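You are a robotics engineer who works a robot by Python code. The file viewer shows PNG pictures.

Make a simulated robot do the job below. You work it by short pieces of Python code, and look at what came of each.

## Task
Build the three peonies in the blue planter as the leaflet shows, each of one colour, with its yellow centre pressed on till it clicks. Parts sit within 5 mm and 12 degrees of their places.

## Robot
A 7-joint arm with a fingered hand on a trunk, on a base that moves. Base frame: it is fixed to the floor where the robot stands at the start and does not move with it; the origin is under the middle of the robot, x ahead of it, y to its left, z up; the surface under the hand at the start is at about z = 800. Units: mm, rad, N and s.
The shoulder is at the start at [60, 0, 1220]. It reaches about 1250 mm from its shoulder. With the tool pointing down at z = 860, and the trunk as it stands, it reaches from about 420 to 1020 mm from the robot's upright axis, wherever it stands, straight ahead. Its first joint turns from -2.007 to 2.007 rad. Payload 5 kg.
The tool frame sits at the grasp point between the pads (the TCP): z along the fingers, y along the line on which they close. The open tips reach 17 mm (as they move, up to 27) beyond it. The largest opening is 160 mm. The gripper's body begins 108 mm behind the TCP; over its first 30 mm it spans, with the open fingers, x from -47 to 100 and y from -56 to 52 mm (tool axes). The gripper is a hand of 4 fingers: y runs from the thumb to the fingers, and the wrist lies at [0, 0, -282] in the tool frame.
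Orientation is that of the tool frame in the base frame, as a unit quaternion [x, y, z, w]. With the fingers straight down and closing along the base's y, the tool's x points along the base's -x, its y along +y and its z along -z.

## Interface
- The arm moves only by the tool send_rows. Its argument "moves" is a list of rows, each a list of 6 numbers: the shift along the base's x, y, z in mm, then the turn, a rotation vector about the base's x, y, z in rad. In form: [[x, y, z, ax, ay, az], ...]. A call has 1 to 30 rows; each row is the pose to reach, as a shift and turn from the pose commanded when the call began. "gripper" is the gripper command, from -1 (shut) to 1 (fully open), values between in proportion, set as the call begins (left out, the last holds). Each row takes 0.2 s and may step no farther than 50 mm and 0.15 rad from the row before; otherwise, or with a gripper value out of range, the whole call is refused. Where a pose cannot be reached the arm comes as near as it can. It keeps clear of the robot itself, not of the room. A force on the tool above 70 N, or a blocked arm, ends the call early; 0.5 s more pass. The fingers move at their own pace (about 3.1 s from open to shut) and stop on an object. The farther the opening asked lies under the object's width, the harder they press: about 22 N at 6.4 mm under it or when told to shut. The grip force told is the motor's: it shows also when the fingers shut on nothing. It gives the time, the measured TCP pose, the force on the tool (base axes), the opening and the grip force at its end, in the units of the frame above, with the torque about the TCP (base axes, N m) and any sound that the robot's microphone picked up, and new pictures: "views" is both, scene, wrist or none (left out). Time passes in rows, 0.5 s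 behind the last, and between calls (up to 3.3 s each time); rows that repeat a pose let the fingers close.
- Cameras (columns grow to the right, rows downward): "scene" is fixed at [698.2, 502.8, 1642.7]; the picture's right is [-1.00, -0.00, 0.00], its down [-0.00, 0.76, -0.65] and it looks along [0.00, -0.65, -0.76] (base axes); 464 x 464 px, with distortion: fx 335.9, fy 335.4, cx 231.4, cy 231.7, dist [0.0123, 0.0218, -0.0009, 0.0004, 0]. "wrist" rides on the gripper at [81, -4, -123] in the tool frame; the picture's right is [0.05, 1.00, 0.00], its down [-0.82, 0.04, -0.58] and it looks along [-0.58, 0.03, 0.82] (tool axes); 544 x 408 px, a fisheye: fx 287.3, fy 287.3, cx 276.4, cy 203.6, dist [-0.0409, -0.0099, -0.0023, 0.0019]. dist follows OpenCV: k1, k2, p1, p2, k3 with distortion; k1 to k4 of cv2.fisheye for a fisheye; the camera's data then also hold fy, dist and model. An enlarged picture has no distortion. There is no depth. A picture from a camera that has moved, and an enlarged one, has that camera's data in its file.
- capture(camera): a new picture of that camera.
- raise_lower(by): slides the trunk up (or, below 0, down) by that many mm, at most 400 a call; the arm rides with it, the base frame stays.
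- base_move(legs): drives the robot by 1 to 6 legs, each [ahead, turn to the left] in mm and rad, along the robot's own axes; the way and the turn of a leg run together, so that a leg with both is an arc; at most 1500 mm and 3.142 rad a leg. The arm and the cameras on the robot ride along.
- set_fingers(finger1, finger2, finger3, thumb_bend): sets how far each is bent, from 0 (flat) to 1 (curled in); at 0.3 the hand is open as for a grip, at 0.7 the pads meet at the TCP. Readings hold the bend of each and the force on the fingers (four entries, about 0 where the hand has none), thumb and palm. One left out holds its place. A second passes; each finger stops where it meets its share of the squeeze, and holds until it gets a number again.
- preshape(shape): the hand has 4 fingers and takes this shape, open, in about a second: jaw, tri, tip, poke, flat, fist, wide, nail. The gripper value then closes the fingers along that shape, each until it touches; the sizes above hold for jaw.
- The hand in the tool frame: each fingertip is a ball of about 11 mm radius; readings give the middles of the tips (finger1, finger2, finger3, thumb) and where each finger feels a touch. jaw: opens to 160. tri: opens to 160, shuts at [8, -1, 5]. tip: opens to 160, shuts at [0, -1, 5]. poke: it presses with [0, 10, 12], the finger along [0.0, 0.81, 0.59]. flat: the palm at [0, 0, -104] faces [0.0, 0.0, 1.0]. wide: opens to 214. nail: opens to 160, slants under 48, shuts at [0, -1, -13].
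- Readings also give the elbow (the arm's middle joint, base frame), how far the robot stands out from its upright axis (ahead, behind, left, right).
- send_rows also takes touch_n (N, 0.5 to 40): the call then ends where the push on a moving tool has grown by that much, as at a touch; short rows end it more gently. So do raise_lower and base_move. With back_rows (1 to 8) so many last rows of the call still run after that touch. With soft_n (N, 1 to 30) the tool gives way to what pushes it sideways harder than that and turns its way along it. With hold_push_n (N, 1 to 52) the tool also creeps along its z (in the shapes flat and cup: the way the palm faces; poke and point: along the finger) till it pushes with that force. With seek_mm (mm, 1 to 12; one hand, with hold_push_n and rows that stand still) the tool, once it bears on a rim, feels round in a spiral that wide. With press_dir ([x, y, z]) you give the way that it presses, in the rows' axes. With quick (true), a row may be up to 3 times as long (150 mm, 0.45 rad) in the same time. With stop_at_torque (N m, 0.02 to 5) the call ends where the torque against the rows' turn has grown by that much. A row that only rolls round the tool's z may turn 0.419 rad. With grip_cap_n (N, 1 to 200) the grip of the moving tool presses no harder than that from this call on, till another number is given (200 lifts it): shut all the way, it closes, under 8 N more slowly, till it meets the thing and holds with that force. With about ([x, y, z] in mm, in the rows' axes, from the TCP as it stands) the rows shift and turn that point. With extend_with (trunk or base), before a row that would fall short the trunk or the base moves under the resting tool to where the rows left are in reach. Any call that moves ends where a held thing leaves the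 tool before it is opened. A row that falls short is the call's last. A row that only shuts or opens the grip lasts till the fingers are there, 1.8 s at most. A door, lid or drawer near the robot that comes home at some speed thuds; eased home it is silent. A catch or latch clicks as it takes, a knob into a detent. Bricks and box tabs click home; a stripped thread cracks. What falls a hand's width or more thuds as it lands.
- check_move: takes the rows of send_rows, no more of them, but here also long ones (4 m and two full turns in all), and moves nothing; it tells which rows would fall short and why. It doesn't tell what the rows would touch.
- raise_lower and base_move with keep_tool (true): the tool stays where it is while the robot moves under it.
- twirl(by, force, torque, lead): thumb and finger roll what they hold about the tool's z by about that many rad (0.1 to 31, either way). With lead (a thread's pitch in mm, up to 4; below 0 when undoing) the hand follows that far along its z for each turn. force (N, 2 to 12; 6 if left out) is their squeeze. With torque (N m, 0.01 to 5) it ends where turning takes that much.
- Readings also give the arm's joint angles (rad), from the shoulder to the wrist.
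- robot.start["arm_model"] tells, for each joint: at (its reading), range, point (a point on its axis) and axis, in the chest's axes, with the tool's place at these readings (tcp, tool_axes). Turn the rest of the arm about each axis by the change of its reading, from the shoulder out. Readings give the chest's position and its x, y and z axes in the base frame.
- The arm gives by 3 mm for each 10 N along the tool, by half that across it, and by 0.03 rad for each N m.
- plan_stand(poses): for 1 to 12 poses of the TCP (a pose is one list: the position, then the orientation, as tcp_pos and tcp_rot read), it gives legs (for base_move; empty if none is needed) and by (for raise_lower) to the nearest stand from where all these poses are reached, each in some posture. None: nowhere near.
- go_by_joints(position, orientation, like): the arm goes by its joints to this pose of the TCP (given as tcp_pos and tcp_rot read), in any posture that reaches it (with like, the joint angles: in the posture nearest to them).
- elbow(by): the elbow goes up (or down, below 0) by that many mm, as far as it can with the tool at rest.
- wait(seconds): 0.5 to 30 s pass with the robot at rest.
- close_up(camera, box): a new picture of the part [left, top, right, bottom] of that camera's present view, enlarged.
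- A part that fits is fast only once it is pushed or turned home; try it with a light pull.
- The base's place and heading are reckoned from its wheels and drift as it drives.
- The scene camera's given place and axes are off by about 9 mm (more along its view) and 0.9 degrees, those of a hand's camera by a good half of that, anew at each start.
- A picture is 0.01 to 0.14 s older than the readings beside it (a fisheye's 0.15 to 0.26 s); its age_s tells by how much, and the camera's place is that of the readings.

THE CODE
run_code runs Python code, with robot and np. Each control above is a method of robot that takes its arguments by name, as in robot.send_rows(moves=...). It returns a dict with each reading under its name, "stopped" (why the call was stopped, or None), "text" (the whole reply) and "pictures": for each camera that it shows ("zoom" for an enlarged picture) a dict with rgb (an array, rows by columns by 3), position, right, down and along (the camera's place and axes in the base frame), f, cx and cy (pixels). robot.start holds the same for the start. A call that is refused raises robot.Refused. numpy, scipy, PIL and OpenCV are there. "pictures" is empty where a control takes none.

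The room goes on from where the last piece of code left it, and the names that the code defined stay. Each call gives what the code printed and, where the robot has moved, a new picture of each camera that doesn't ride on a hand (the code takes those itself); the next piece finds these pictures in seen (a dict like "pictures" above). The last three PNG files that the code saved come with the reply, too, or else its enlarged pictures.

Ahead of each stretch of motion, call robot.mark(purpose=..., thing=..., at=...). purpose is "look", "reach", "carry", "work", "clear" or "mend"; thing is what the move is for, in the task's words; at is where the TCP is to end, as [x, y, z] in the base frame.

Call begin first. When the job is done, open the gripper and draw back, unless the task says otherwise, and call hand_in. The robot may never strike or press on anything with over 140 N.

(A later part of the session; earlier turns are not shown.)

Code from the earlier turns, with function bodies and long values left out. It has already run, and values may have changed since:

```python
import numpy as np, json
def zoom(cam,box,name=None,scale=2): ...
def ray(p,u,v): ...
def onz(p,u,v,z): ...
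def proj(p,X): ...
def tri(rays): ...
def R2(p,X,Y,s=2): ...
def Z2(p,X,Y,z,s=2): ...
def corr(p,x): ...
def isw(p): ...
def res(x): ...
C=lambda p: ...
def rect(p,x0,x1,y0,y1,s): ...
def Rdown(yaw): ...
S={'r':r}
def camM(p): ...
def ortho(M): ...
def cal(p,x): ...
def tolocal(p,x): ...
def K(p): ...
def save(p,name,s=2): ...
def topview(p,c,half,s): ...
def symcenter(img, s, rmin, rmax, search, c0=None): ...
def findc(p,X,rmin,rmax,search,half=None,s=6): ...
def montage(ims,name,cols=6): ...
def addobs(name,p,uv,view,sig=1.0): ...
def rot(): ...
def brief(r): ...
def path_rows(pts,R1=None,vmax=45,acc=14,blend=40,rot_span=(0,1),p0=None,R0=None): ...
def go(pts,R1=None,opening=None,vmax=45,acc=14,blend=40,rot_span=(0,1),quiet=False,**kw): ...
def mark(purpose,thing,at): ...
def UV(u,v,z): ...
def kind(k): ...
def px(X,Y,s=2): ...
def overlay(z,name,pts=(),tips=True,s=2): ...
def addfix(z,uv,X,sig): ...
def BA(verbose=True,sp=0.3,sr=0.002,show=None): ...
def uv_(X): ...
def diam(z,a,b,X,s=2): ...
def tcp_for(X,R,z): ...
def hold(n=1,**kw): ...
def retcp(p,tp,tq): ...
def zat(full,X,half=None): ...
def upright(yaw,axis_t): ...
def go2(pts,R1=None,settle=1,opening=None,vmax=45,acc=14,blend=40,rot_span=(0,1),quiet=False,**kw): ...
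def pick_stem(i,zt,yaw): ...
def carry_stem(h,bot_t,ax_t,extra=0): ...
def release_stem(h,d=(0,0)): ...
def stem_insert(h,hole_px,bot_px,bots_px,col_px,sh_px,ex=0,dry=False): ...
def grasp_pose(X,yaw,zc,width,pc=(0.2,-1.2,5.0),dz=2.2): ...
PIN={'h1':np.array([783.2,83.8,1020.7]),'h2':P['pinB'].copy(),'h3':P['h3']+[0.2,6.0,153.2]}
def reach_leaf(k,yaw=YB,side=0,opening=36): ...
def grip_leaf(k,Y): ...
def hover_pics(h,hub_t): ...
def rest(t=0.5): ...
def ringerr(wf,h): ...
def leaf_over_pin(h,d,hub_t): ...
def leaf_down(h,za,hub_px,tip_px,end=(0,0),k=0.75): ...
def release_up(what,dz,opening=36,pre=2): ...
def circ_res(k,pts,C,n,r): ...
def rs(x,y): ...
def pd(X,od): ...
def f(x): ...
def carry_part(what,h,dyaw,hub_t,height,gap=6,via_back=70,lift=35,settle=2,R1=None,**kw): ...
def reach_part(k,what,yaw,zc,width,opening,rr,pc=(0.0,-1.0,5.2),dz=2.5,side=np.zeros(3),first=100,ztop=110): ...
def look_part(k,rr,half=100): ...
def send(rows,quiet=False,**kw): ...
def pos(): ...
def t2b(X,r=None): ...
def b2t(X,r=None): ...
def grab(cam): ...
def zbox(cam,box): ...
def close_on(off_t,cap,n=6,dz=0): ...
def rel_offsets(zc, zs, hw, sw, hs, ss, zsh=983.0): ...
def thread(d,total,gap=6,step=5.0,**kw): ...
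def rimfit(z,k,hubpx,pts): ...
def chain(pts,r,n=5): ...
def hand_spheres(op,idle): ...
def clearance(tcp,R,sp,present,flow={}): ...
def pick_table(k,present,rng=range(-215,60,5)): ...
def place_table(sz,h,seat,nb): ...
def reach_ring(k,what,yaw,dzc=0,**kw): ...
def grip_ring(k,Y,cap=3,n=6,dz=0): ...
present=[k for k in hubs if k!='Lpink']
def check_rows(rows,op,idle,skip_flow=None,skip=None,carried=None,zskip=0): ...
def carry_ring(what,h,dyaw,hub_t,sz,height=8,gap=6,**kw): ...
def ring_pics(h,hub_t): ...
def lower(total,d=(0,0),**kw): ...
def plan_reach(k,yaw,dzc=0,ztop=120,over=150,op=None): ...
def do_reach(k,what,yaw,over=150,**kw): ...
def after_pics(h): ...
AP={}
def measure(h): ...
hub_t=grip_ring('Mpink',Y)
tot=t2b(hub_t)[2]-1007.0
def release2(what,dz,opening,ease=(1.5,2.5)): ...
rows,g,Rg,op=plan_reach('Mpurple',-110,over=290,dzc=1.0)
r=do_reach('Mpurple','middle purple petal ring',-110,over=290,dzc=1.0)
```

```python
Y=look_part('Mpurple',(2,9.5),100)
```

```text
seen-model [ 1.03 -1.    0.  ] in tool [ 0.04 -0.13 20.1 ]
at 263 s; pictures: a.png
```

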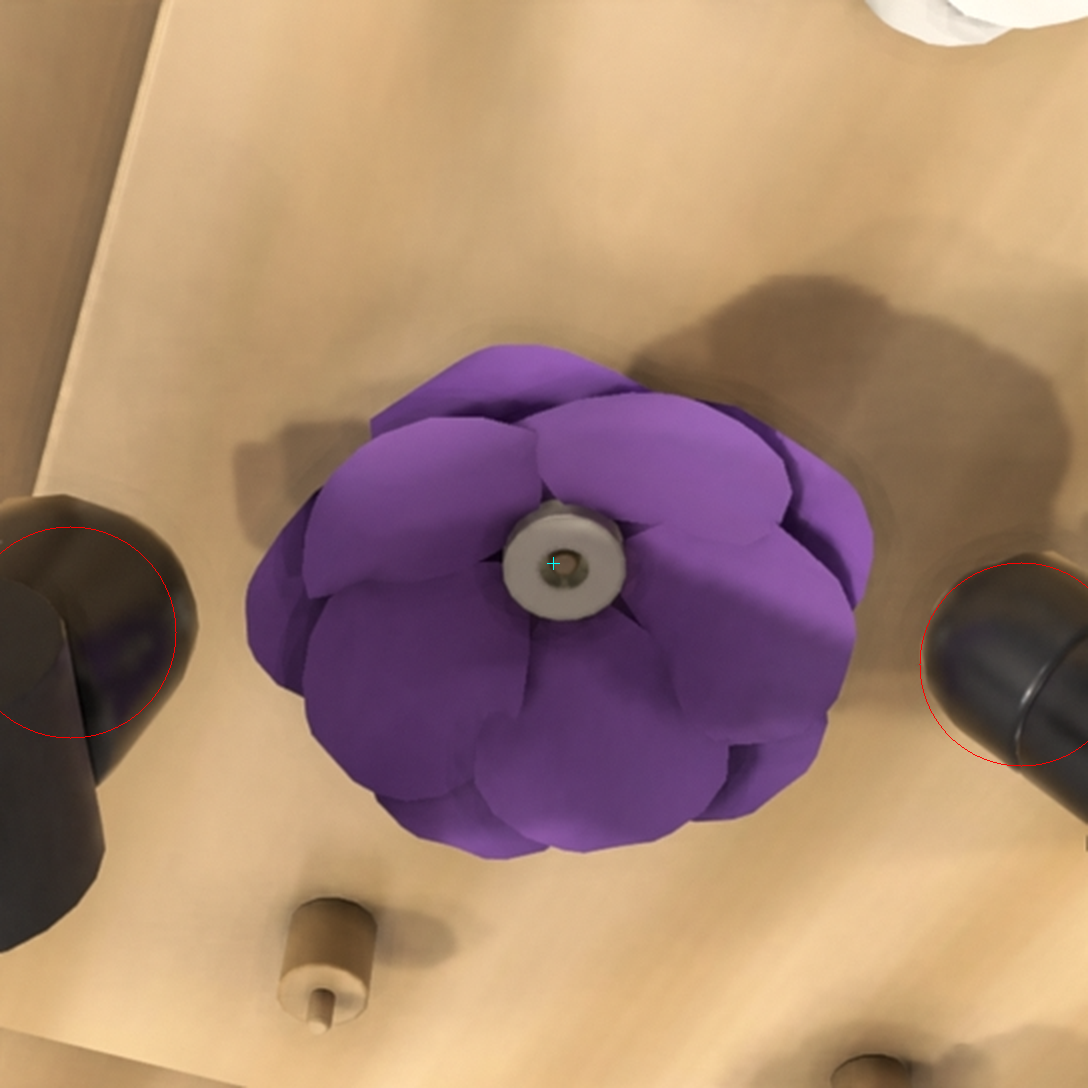

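```python
hub_t=grip_ring('Mpurple',Y)
r=S['r']
assert 56<r['gripper_width']<63 and r['gripper_force']>2 and np.abs(hub_t[:2]-[0,-0.9]).max()<1.6
PIN['h3']=np.array([620.8,-79.3,1020.6]); PIN['h2']=np.array([702.6,1.2,1020.5])
present.remove('Mpurple')
r=carry_ring('middle purple petal ring','h3',-4,hub_t,'M',height=7,gap=6,grip_cap_n=4)
```

```text
clock:264.6 | tcp_pos:[485.4, -261.8, 849.5] | tcp_rot:[0.818, 0.575, 0.004, 0.013] | contact_force:[0.0, -0.8, -0.8] | wrist_torque:[-0.02, -0.01, -0.01] | gripper_width:59.3 | gripper_force:2.7 | finger forces:[0.0, 2.3, 0.0, 0.0, 2.2, 0.0] | fingertips:[[29.9, 115.8, -6.8], [-0.2, 39.5, 6.2], [-30.5, 111.5, -3.8], [-0.9, -42.9, 3.5]]
   >> None ['mean force: [-0.03, 0.19, -0.08]', 'touch: [-, [0.3, 31.0, 6.8], -, [-0.2, -32.0, 4.6]]', "joints allow a turn about the tool's z of: [5.061, -2.967]"]
   est [ 484.89 -261.49  848.97]
hub in tool [-0.36 -0.88 20.31] moved [-0.15 -0.39  0.  ]
17 rows, clearance (np.float64(21.6), 'flh3', 12)
clock:268.1 | tcp_pos:[620.9, -79.0, 1051.7] | tcp_rot:[0.839, 0.544, 0.005, 0.011] | contact_force:[0.6, 0.8, -0.1] | wrist_torque:[0.01, -0.03, -0.01] | gripper_width:59.1 | gripper_force:4.1 | finger forces:[0.1, 3.1, 0.0, 0.0, 3.1, 0.1] | fingertips:[[29.4, 109.9, -3.4], [-0.2, 39.5, 6.2], [-29.4, 106.0, -0.8], [-0.9, -42.9, 3.5]]
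   >> None ['mean force: [0.31, 0.16, 0.19]', 'touch: [-, [0.2, 30.5, 7.9], -, [-0.2, -32.8, 5.6]]', "joints allow a turn about the tool's z of: [4.712, -3.491]"]
   est [ 621.2   -78.97 1053.26]
at 268 s; pictures: scene, a.png
```

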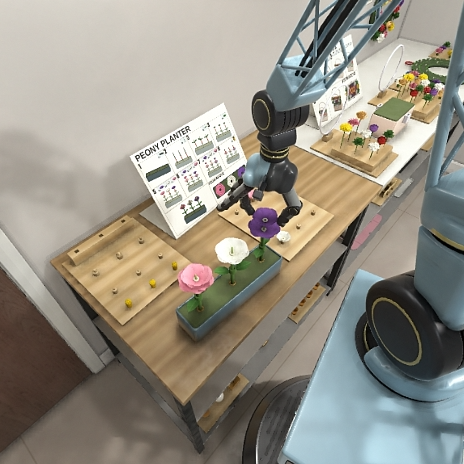

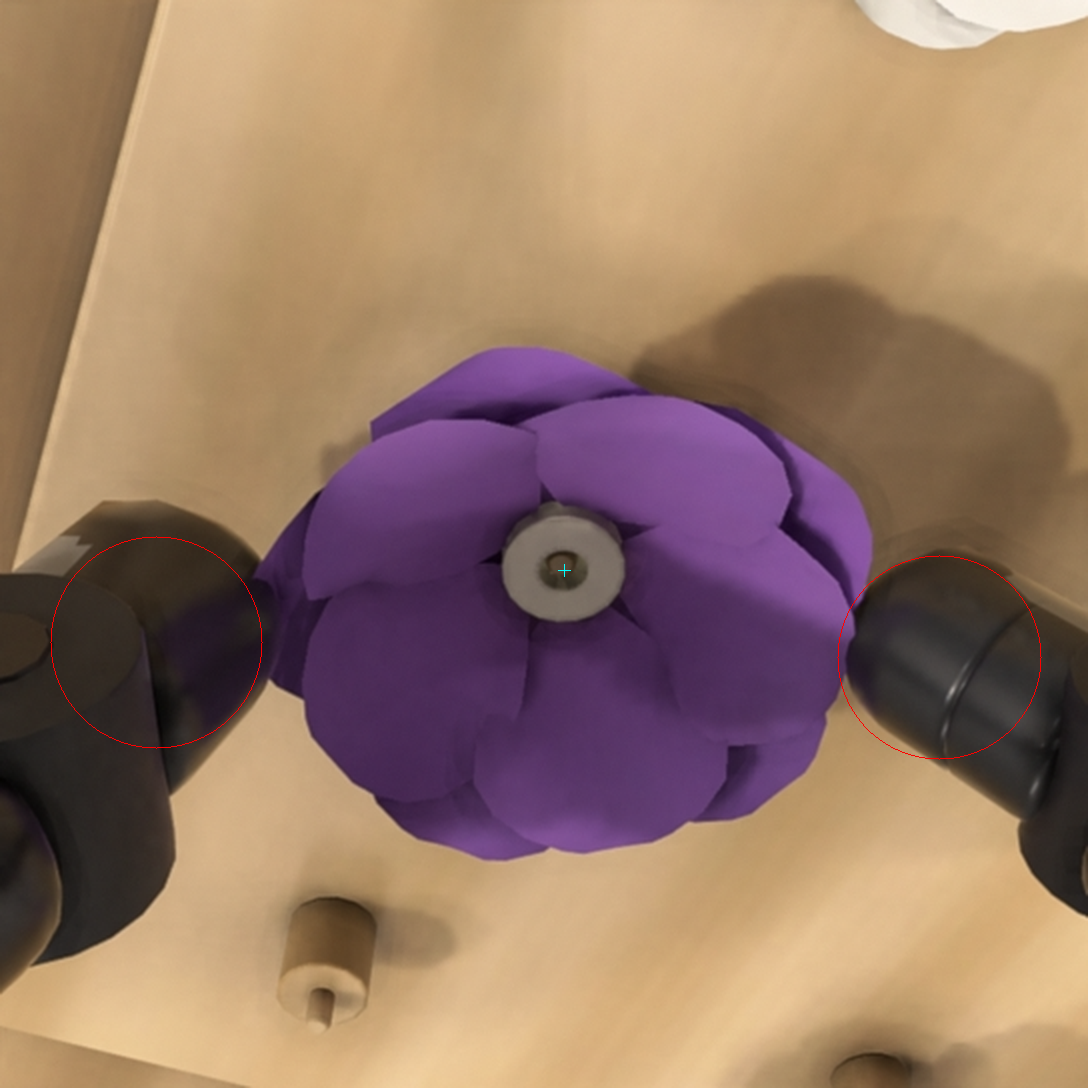

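```python
wf,sf,za,zs=measure('h3')
```

```text
wrist hub [ 620.76  -79.38 1032.93] [-0.48 -0.73 20.31]
scene hub [ 620.13  -78.49 1032.93] PIN [ 620.8  -79.3 1020.6]
at 268 s; pictures: a.png, b.png
```

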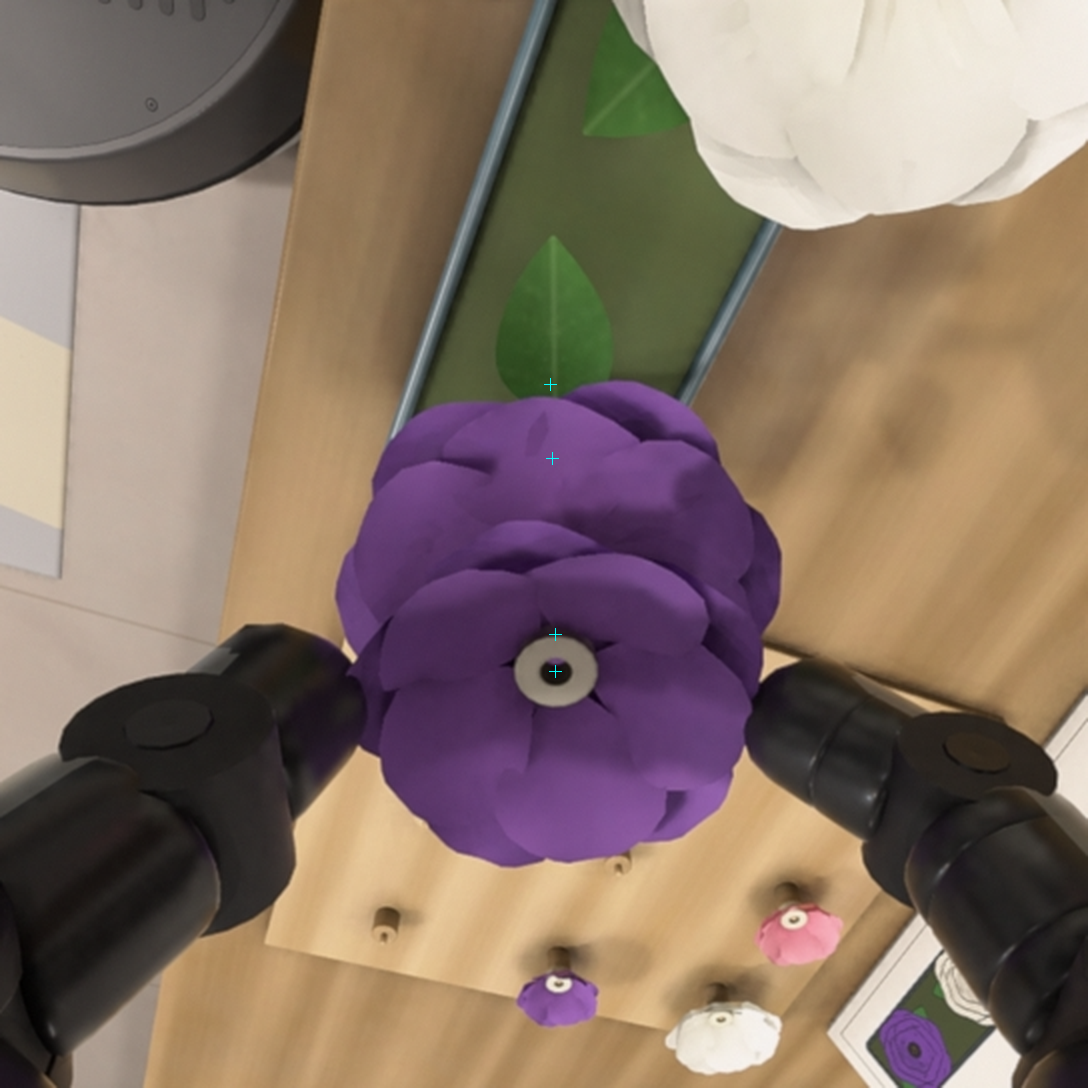

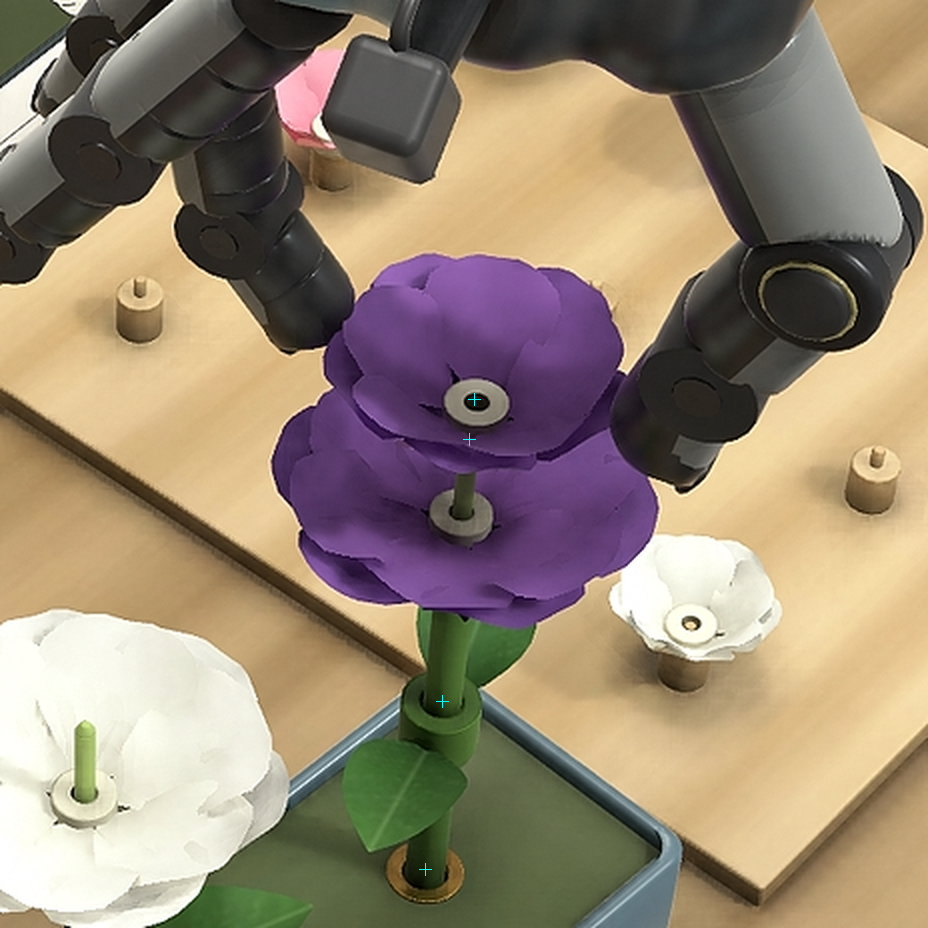

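```python
tot=pos()[2]-1028.3
mark('carry','middle purple petal ring',pos()+[0.4,-0.4,-tot])
r=thread((0.4,-0.4),tot)
print(r['contact_force'],r['finger forces'])
wf,sf,za,zs=ring_pics('h3',hub_t)
```

```text
clock:270.6 | tcp_pos:[622.8, -79.8, 1028.1] | tcp_rot:[0.839, 0.544, 0.005, 0.011] | contact_force:[1.2, -0.3, -0.2] | wrist_torque:[-0.01, 0.01, -0.01] | gripper_width:59.1 | gripper_force:4.3 | finger forces:[0.0, 3.1, 0.1, 0.0, 3.0, 0.0] | fingertips:[[29.4, 109.9, -3.4], [-0.2, 39.5, 6.2], [-29.4, 106.0, -0.8], [-0.9, -42.9, 3.5]]
   >> None ['touch: [-, [0.6, 31.8, 7.1], -, [-0.1, -32.1, 4.8]]', "joints allow a turn about the tool's z of: [4.712, -3.491]"]
   est [ 621.96  -79.5  1028.24]
[1.2, -0.3, -0.2] [0.0, 3.1, 0.1, 0.0, 3.0, 0.0]
at 271 s; pictures: scene, a.png, b.png
```

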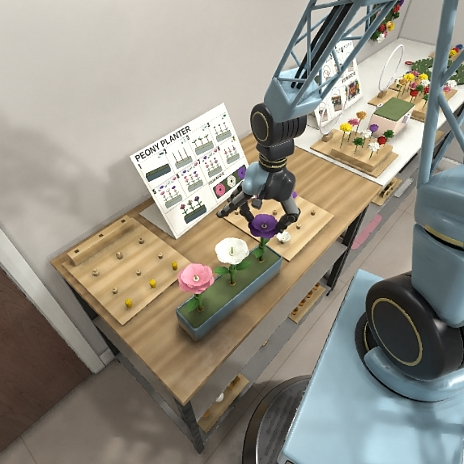

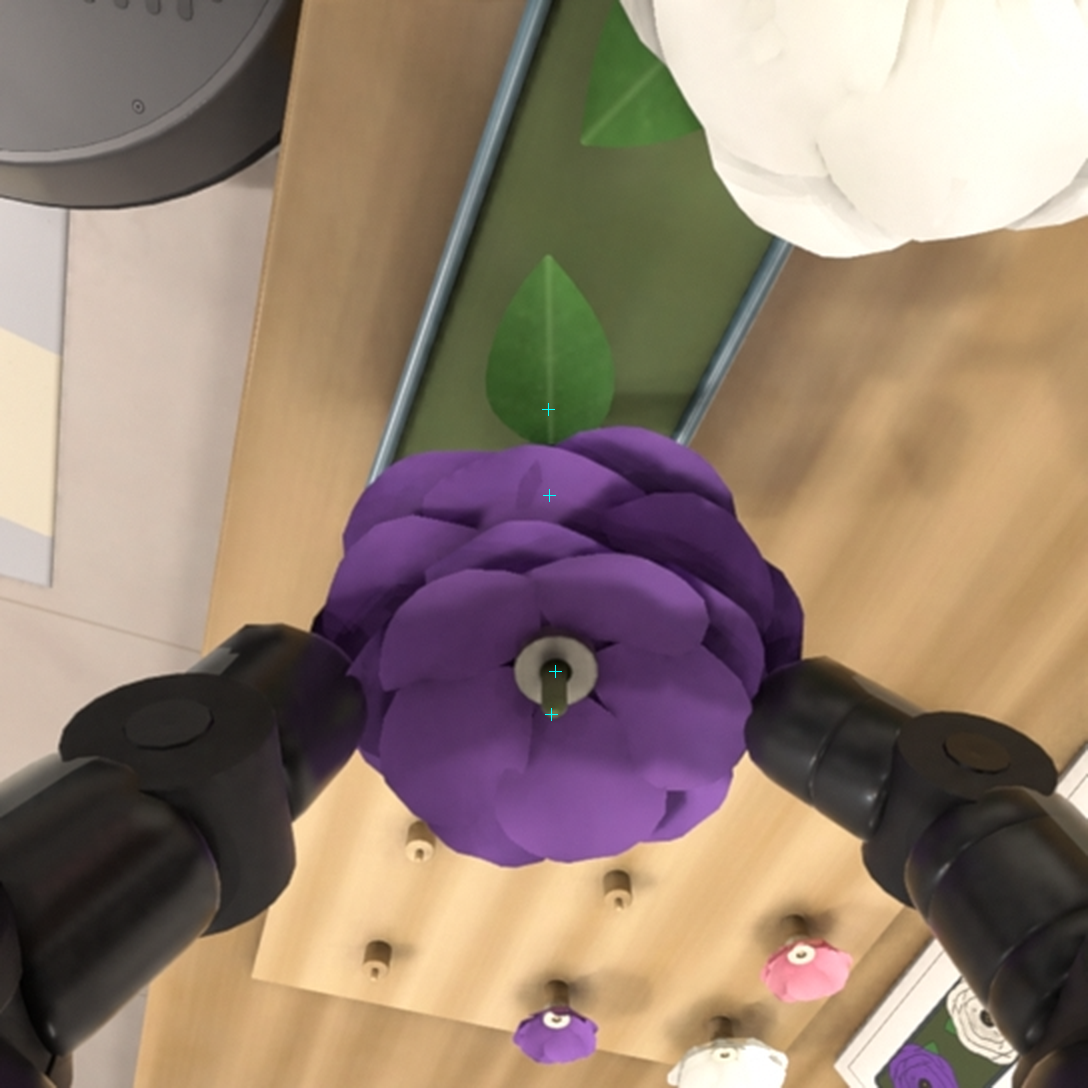

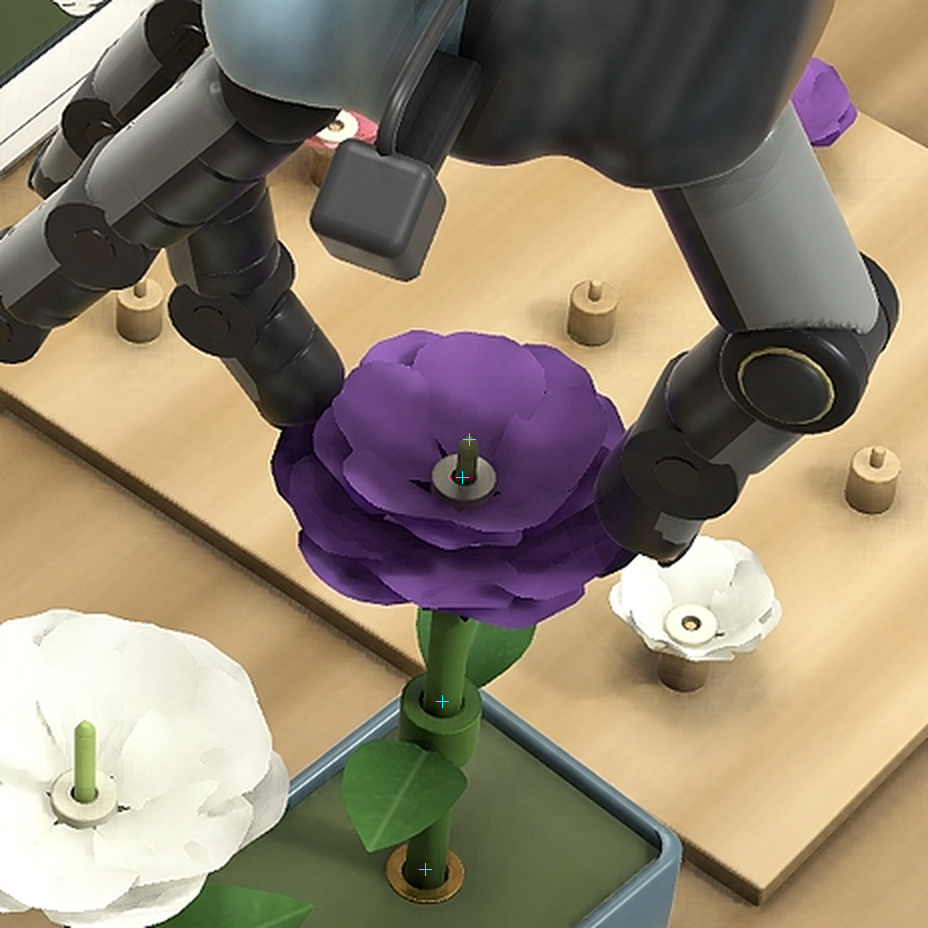

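```python
r=release2('middle purple petal ring',46,78,ease=(0.5,1.5))
AP['Mpurple']=after_pics('h3')
r=do_reach('Mwhite','middle white petal ring',-180,over=110,dzc=1.0)
```

```text
clock:273.5 | tcp_pos:[622.4, -78.9, 1074.7] | tcp_rot:[0.839, 0.544, 0.005, 0.011] | contact_force:[-0.5, 0.1, -0.1] | wrist_torque:[0.03, 0.0, -0.01] | gripper_width:77.3 | gripper_force:0.1 | finger forces:[0.0, 0.0, 0.0, 0.0, 0.1, 0.1] | fingertips:[[30.1, 122.8, -12.7], [-1.7, 48.9, 6.4], [-30.3, 124.2, -15.1], [0.0, -51.0, 4.1]]
   >> None ["joints allow a turn about the tool's z of: [3.84, -3.491]"]
   est [ 622.09  -79.32 1074.38]
18 rows, clearance (np.float64(23.8), 'Spink', 17)
clock:277.3 | tcp_pos:[574.6, -460.5, 848.8] | tcp_rot:[1.0, 0.001, -0.004, 0.02] | contact_force:[-0.8, 0.4, 1.4] | wrist_torque:[-0.01, -0.02, -0.05] | gripper_width:77.0 | gripper_force:0.0 | finger forces:[0.1, 0.0, 0.0, 0.1, 0.0, 0.0] | fingertips:[[30.2, 121.9, -13.2], [-1.7, 48.9, 6.4], [-30.8, 123.3, -13.9], [0.0, -51.0, 4.1]]
   >> None ['mean force: [0.18, 0.0, -0.16]', "joints allow a turn about the tool's z of: [3.491, -3.84]"]
   est [ 575.06 -460.16  848.7 ]
at 277 s; pictures: scene, b.png, c.png
```

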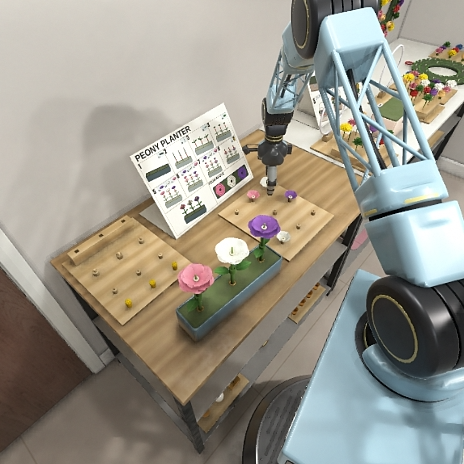

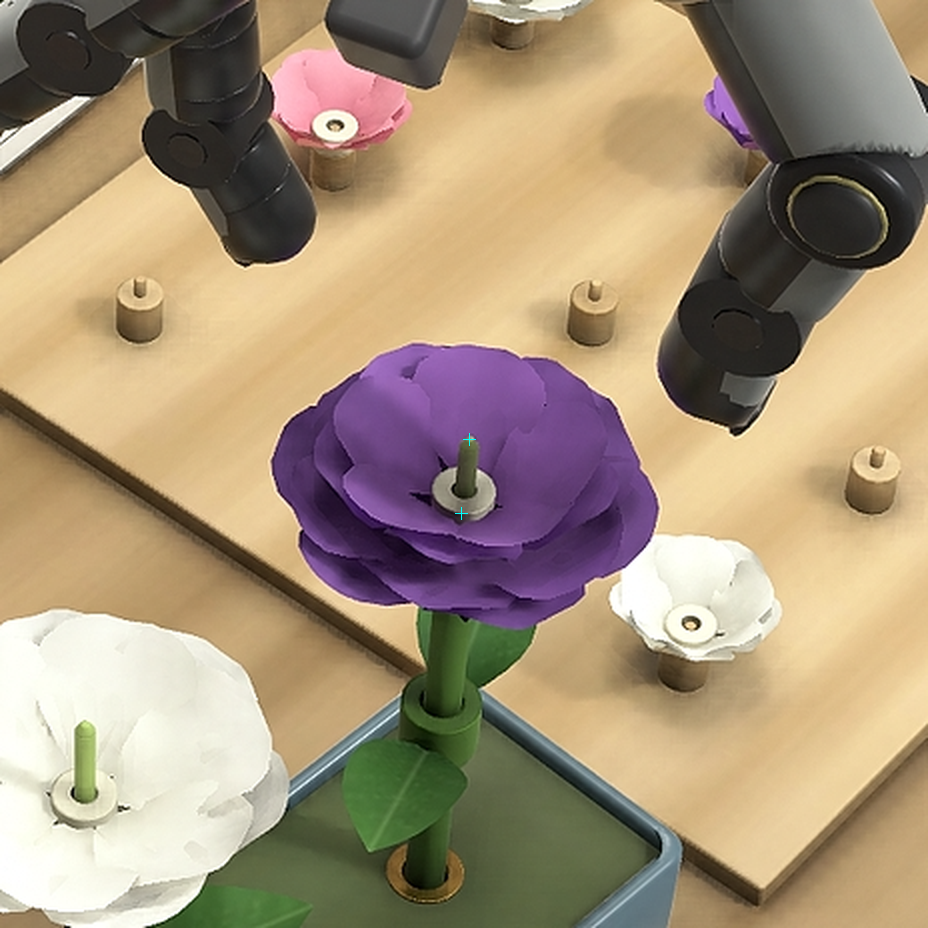

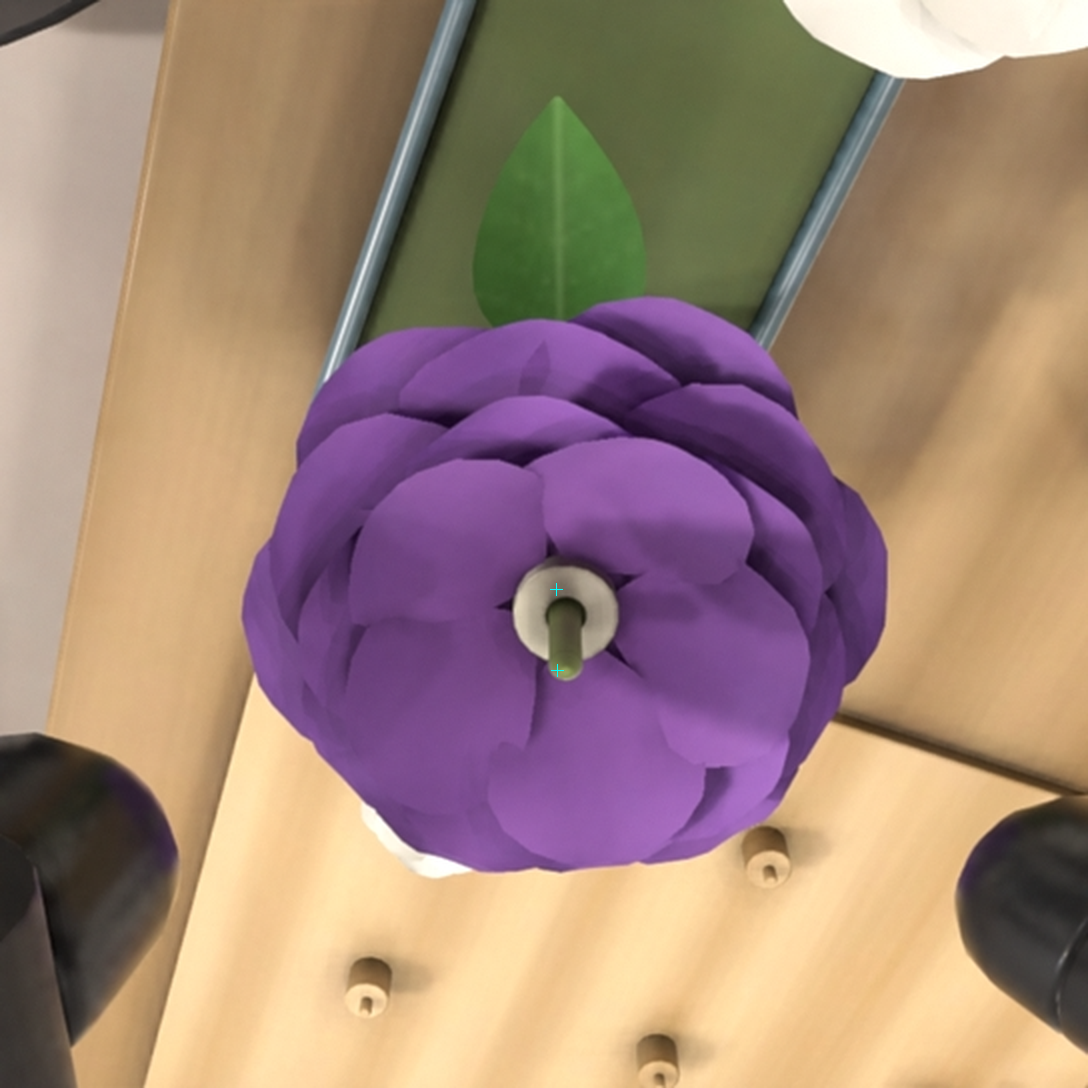

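```python
Y=look_part('Mwhite',(2,9.5),100)
```

```text
seen-model [ 0.73 -1.35  0.  ] in tool [ 1.09 -0.44 20.06]
at 277 s; pictures: a.png
```

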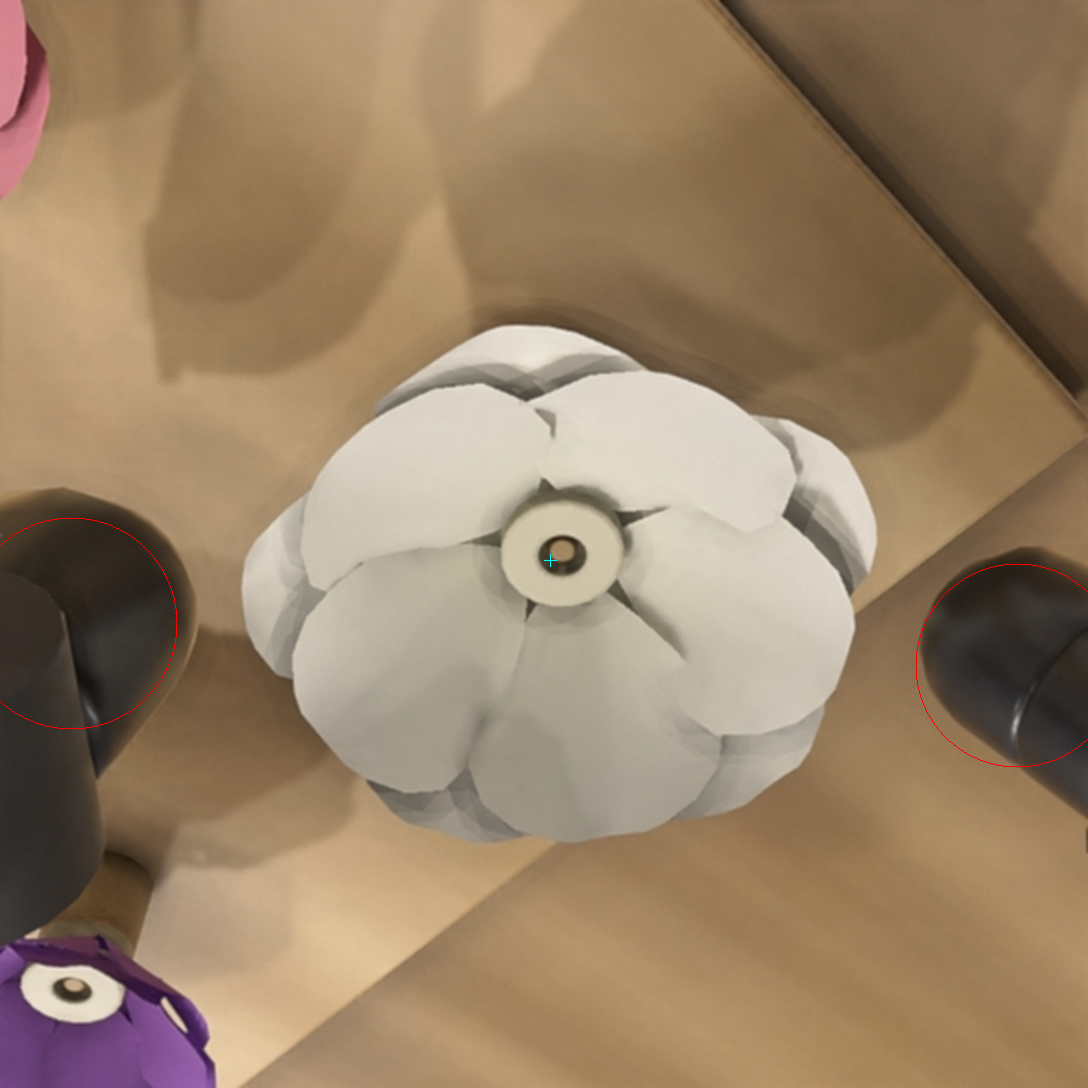

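```python
hub_t=grip_ring('Mwhite',Y)
r=S['r']
assert 56<r['gripper_width']<63 and r['gripper_force']>2 and np.abs(hub_t[:2]-[0,-0.9]).max()<1.8
present.remove('Mwhite')
r=carry_ring('middle white petal ring','h2',68,hub_t,'M',height=7,gap=6,grip_cap_n=4)
```

```text
clock:279.6 | tcp_pos:[576.6, -460.9, 848.0] | tcp_rot:[1.0, 0.001, -0.003, 0.018] | contact_force:[-0.2, -0.2, -0.2] | wrist_torque:[0.0, -0.01, 0.0] | gripper_width:62.7 | gripper_force:3.0 | finger forces:[0.0, 2.4, 0.0, 0.1, 2.4, 0.1] | fingertips:[[29.9, 112.8, -5.0], [-0.1, 41.7, 6.4], [-30.4, 112.1, -4.5], [0.1, -44.9, 4.3]]
   >> None ['mean force: [-0.02, 0.09, 0.24]', 'touch: [-, [3.7, 33.2, 6.6], -, [-2.5, -34.5, 2.8]]', "joints allow a turn about the tool's z of: [3.491, -3.84]"]
   est [ 576.17 -460.54  848.49]
hub in tool [-0.37 -0.87 19.84] moved [-0.31  0.14  0.  ]
22 rows, clearance (np.float64(21.5), 'flh2', 17)
clock:284.2 | tcp_pos:[703.5, 2.0, 1053.5] | tcp_rot:[0.829, 0.559, 0.008, 0.015] | contact_force:[0.5, -0.7, -0.3] | wrist_torque:[-0.03, -0.01, -0.03] | gripper_width:62.6 | gripper_force:3.7 | finger forces:[0.0, 3.1, 0.0, 0.1, 3.1, 0.0] | fingertips:[[29.7, 105.4, -1.2], [0.0, 40.8, 5.8], [-29.7, 105.4, -1.0], [0.0, -44.2, 3.8]]
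   >> None ['mean force: [0.07, -0.57, 0.08]', 'touch: [-, [1.7, 33.5, 7.1], -, [-3.4, -33.6, 3.1]]', "joints allow a turn about the tool's z of: [4.538, -3.84]"]
   est [ 703.1     1.72 1053.4 ]
at 284 s; pictures: scene, a.png
```

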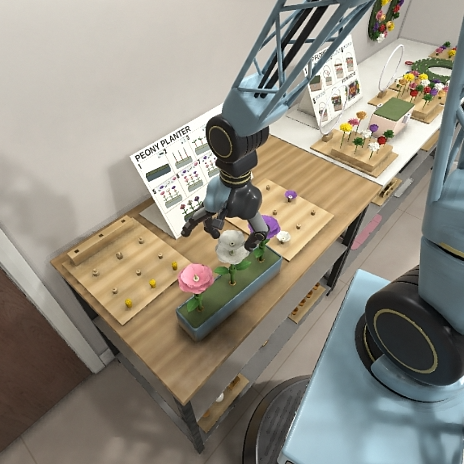

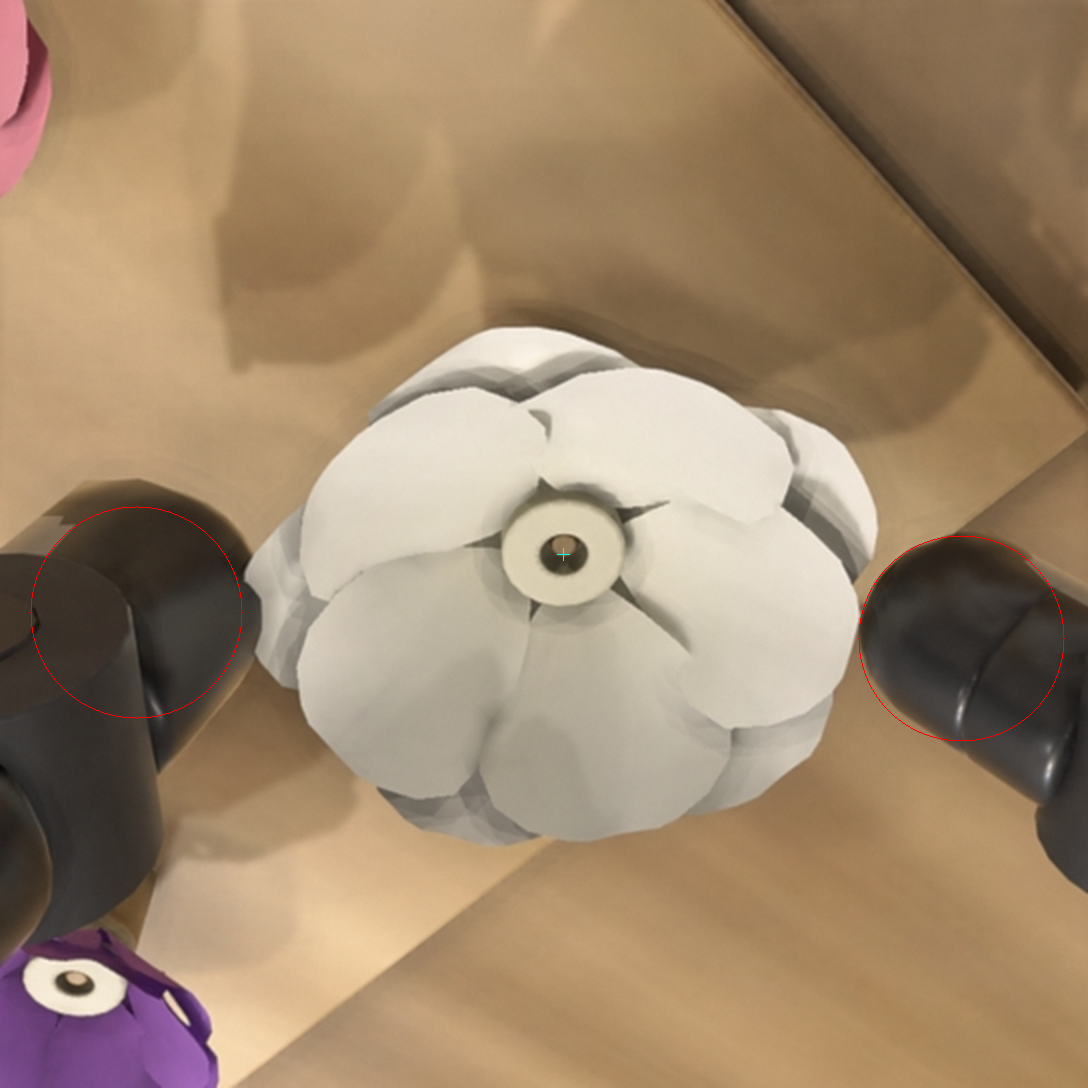

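```python
wf,sf,za,zs=measure('h2')
```

```text
wrist hub [ 702.83    1.83 1033.54] [ 0.07 -0.96 19.84]
scene hub [ 702.82    1.99 1033.54] PIN [ 702.6    1.2 1020.5]
at 284 s; pictures: a.png, b.png
```

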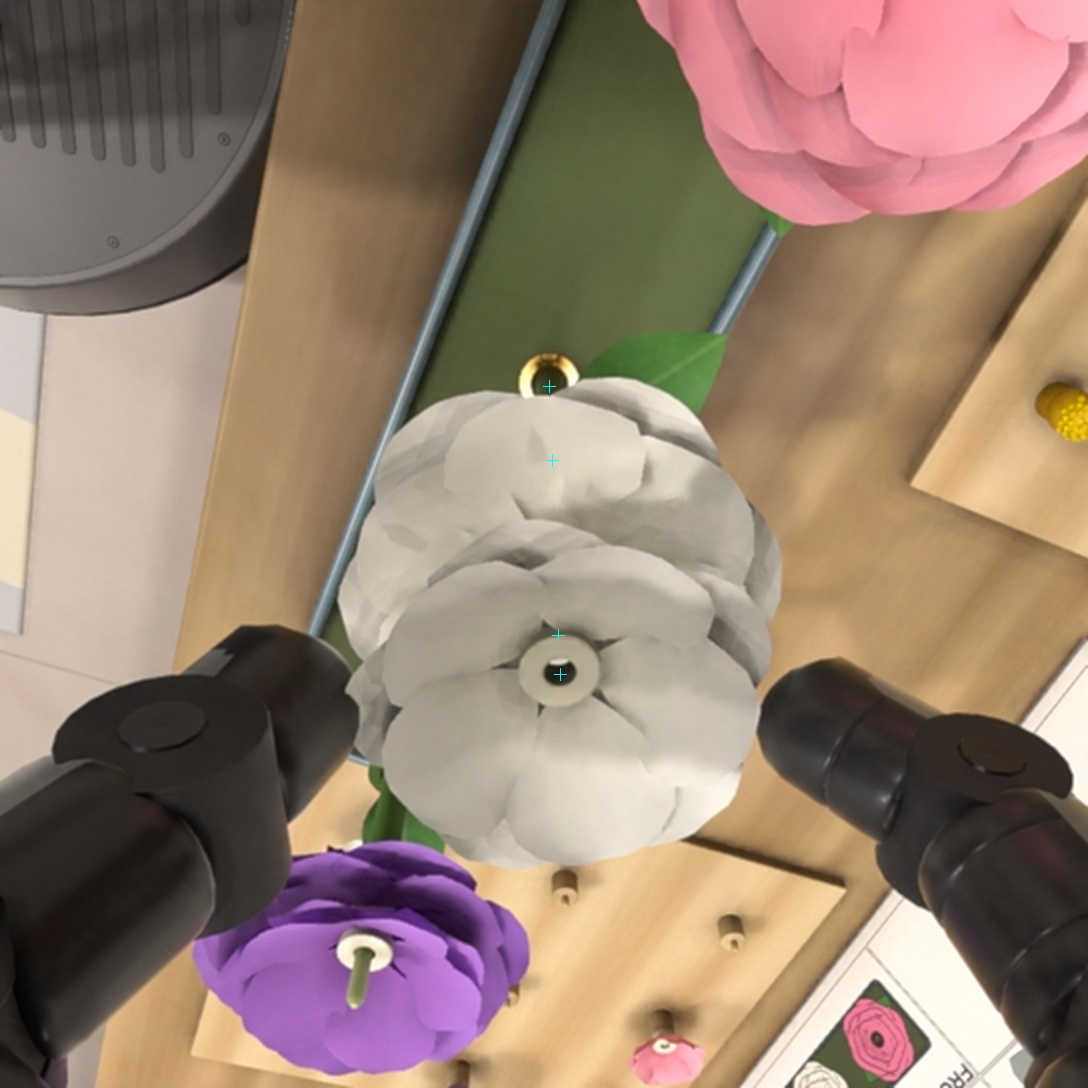

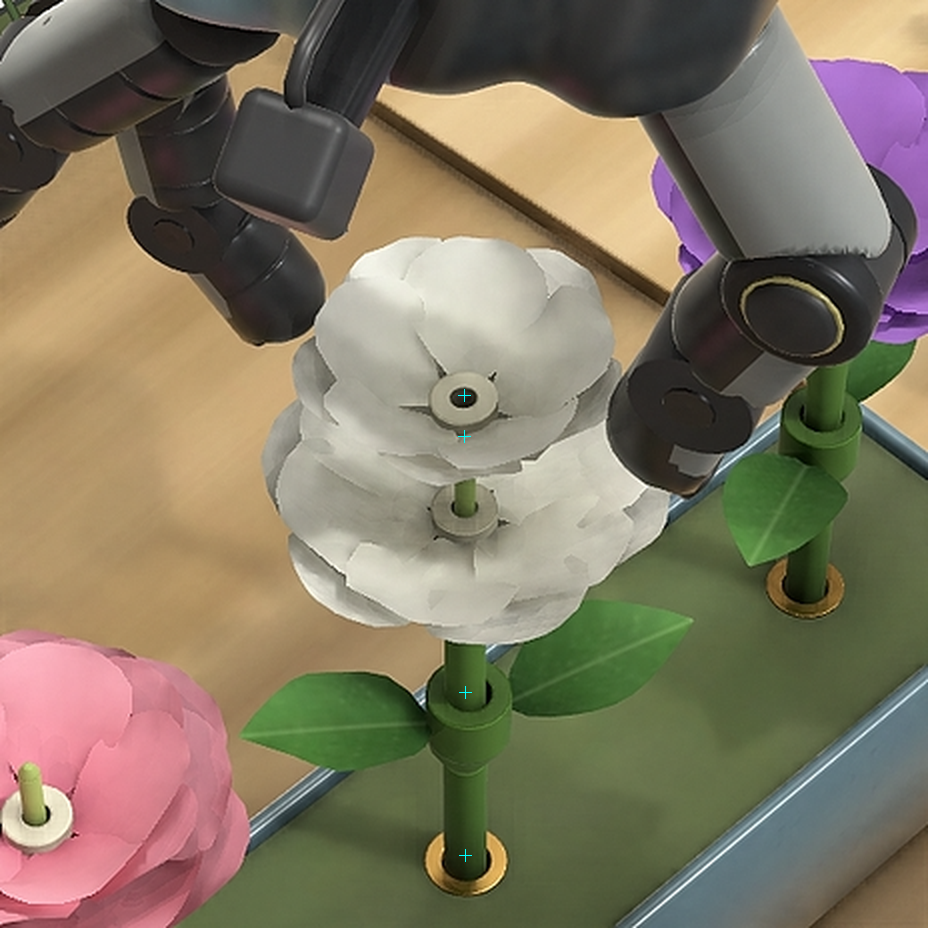

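```python
tot=pos()[2]-1028.3
mark('carry','middle white petal ring',pos()+[-0.2,-0.7,-tot])
r=thread((-0.2,-0.7),tot)
print(r['contact_force'],r['finger forces'])
wf,sf,za,zs=ring_pics('h2',hub_t)
```

```text
clock:286.8 | tcp_pos:[701.4, 1.6, 1027.6] | tcp_rot:[0.829, 0.559, 0.009, 0.016] | contact_force:[-0.3, -0.2, 0.3] | wrist_torque:[0.0, -0.01, 0.0] | gripper_width:62.6 | gripper_force:4.0 | finger forces:[0.0, 3.0, 0.0, 0.0, 3.0, 0.0] | fingertips:[[29.7, 105.4, -1.2], [0.0, 40.8, 5.8], [-29.7, 105.4, -1.0], [0.0, -44.2, 3.8]]
   >> None ['touch: [-, [1.8, 32.8, 6.6], -, [-3.3, -33.9, 3.1]]', "joints allow a turn about the tool's z of: [4.538, -3.84]"]
   est [ 702.45    1.19 1028.09]
[-0.3, -0.2, 0.3] [0.0, 3.0, 0.0, 0.0, 3.0, 0.0]
at 287 s; pictures: scene, a.png, b.png
```

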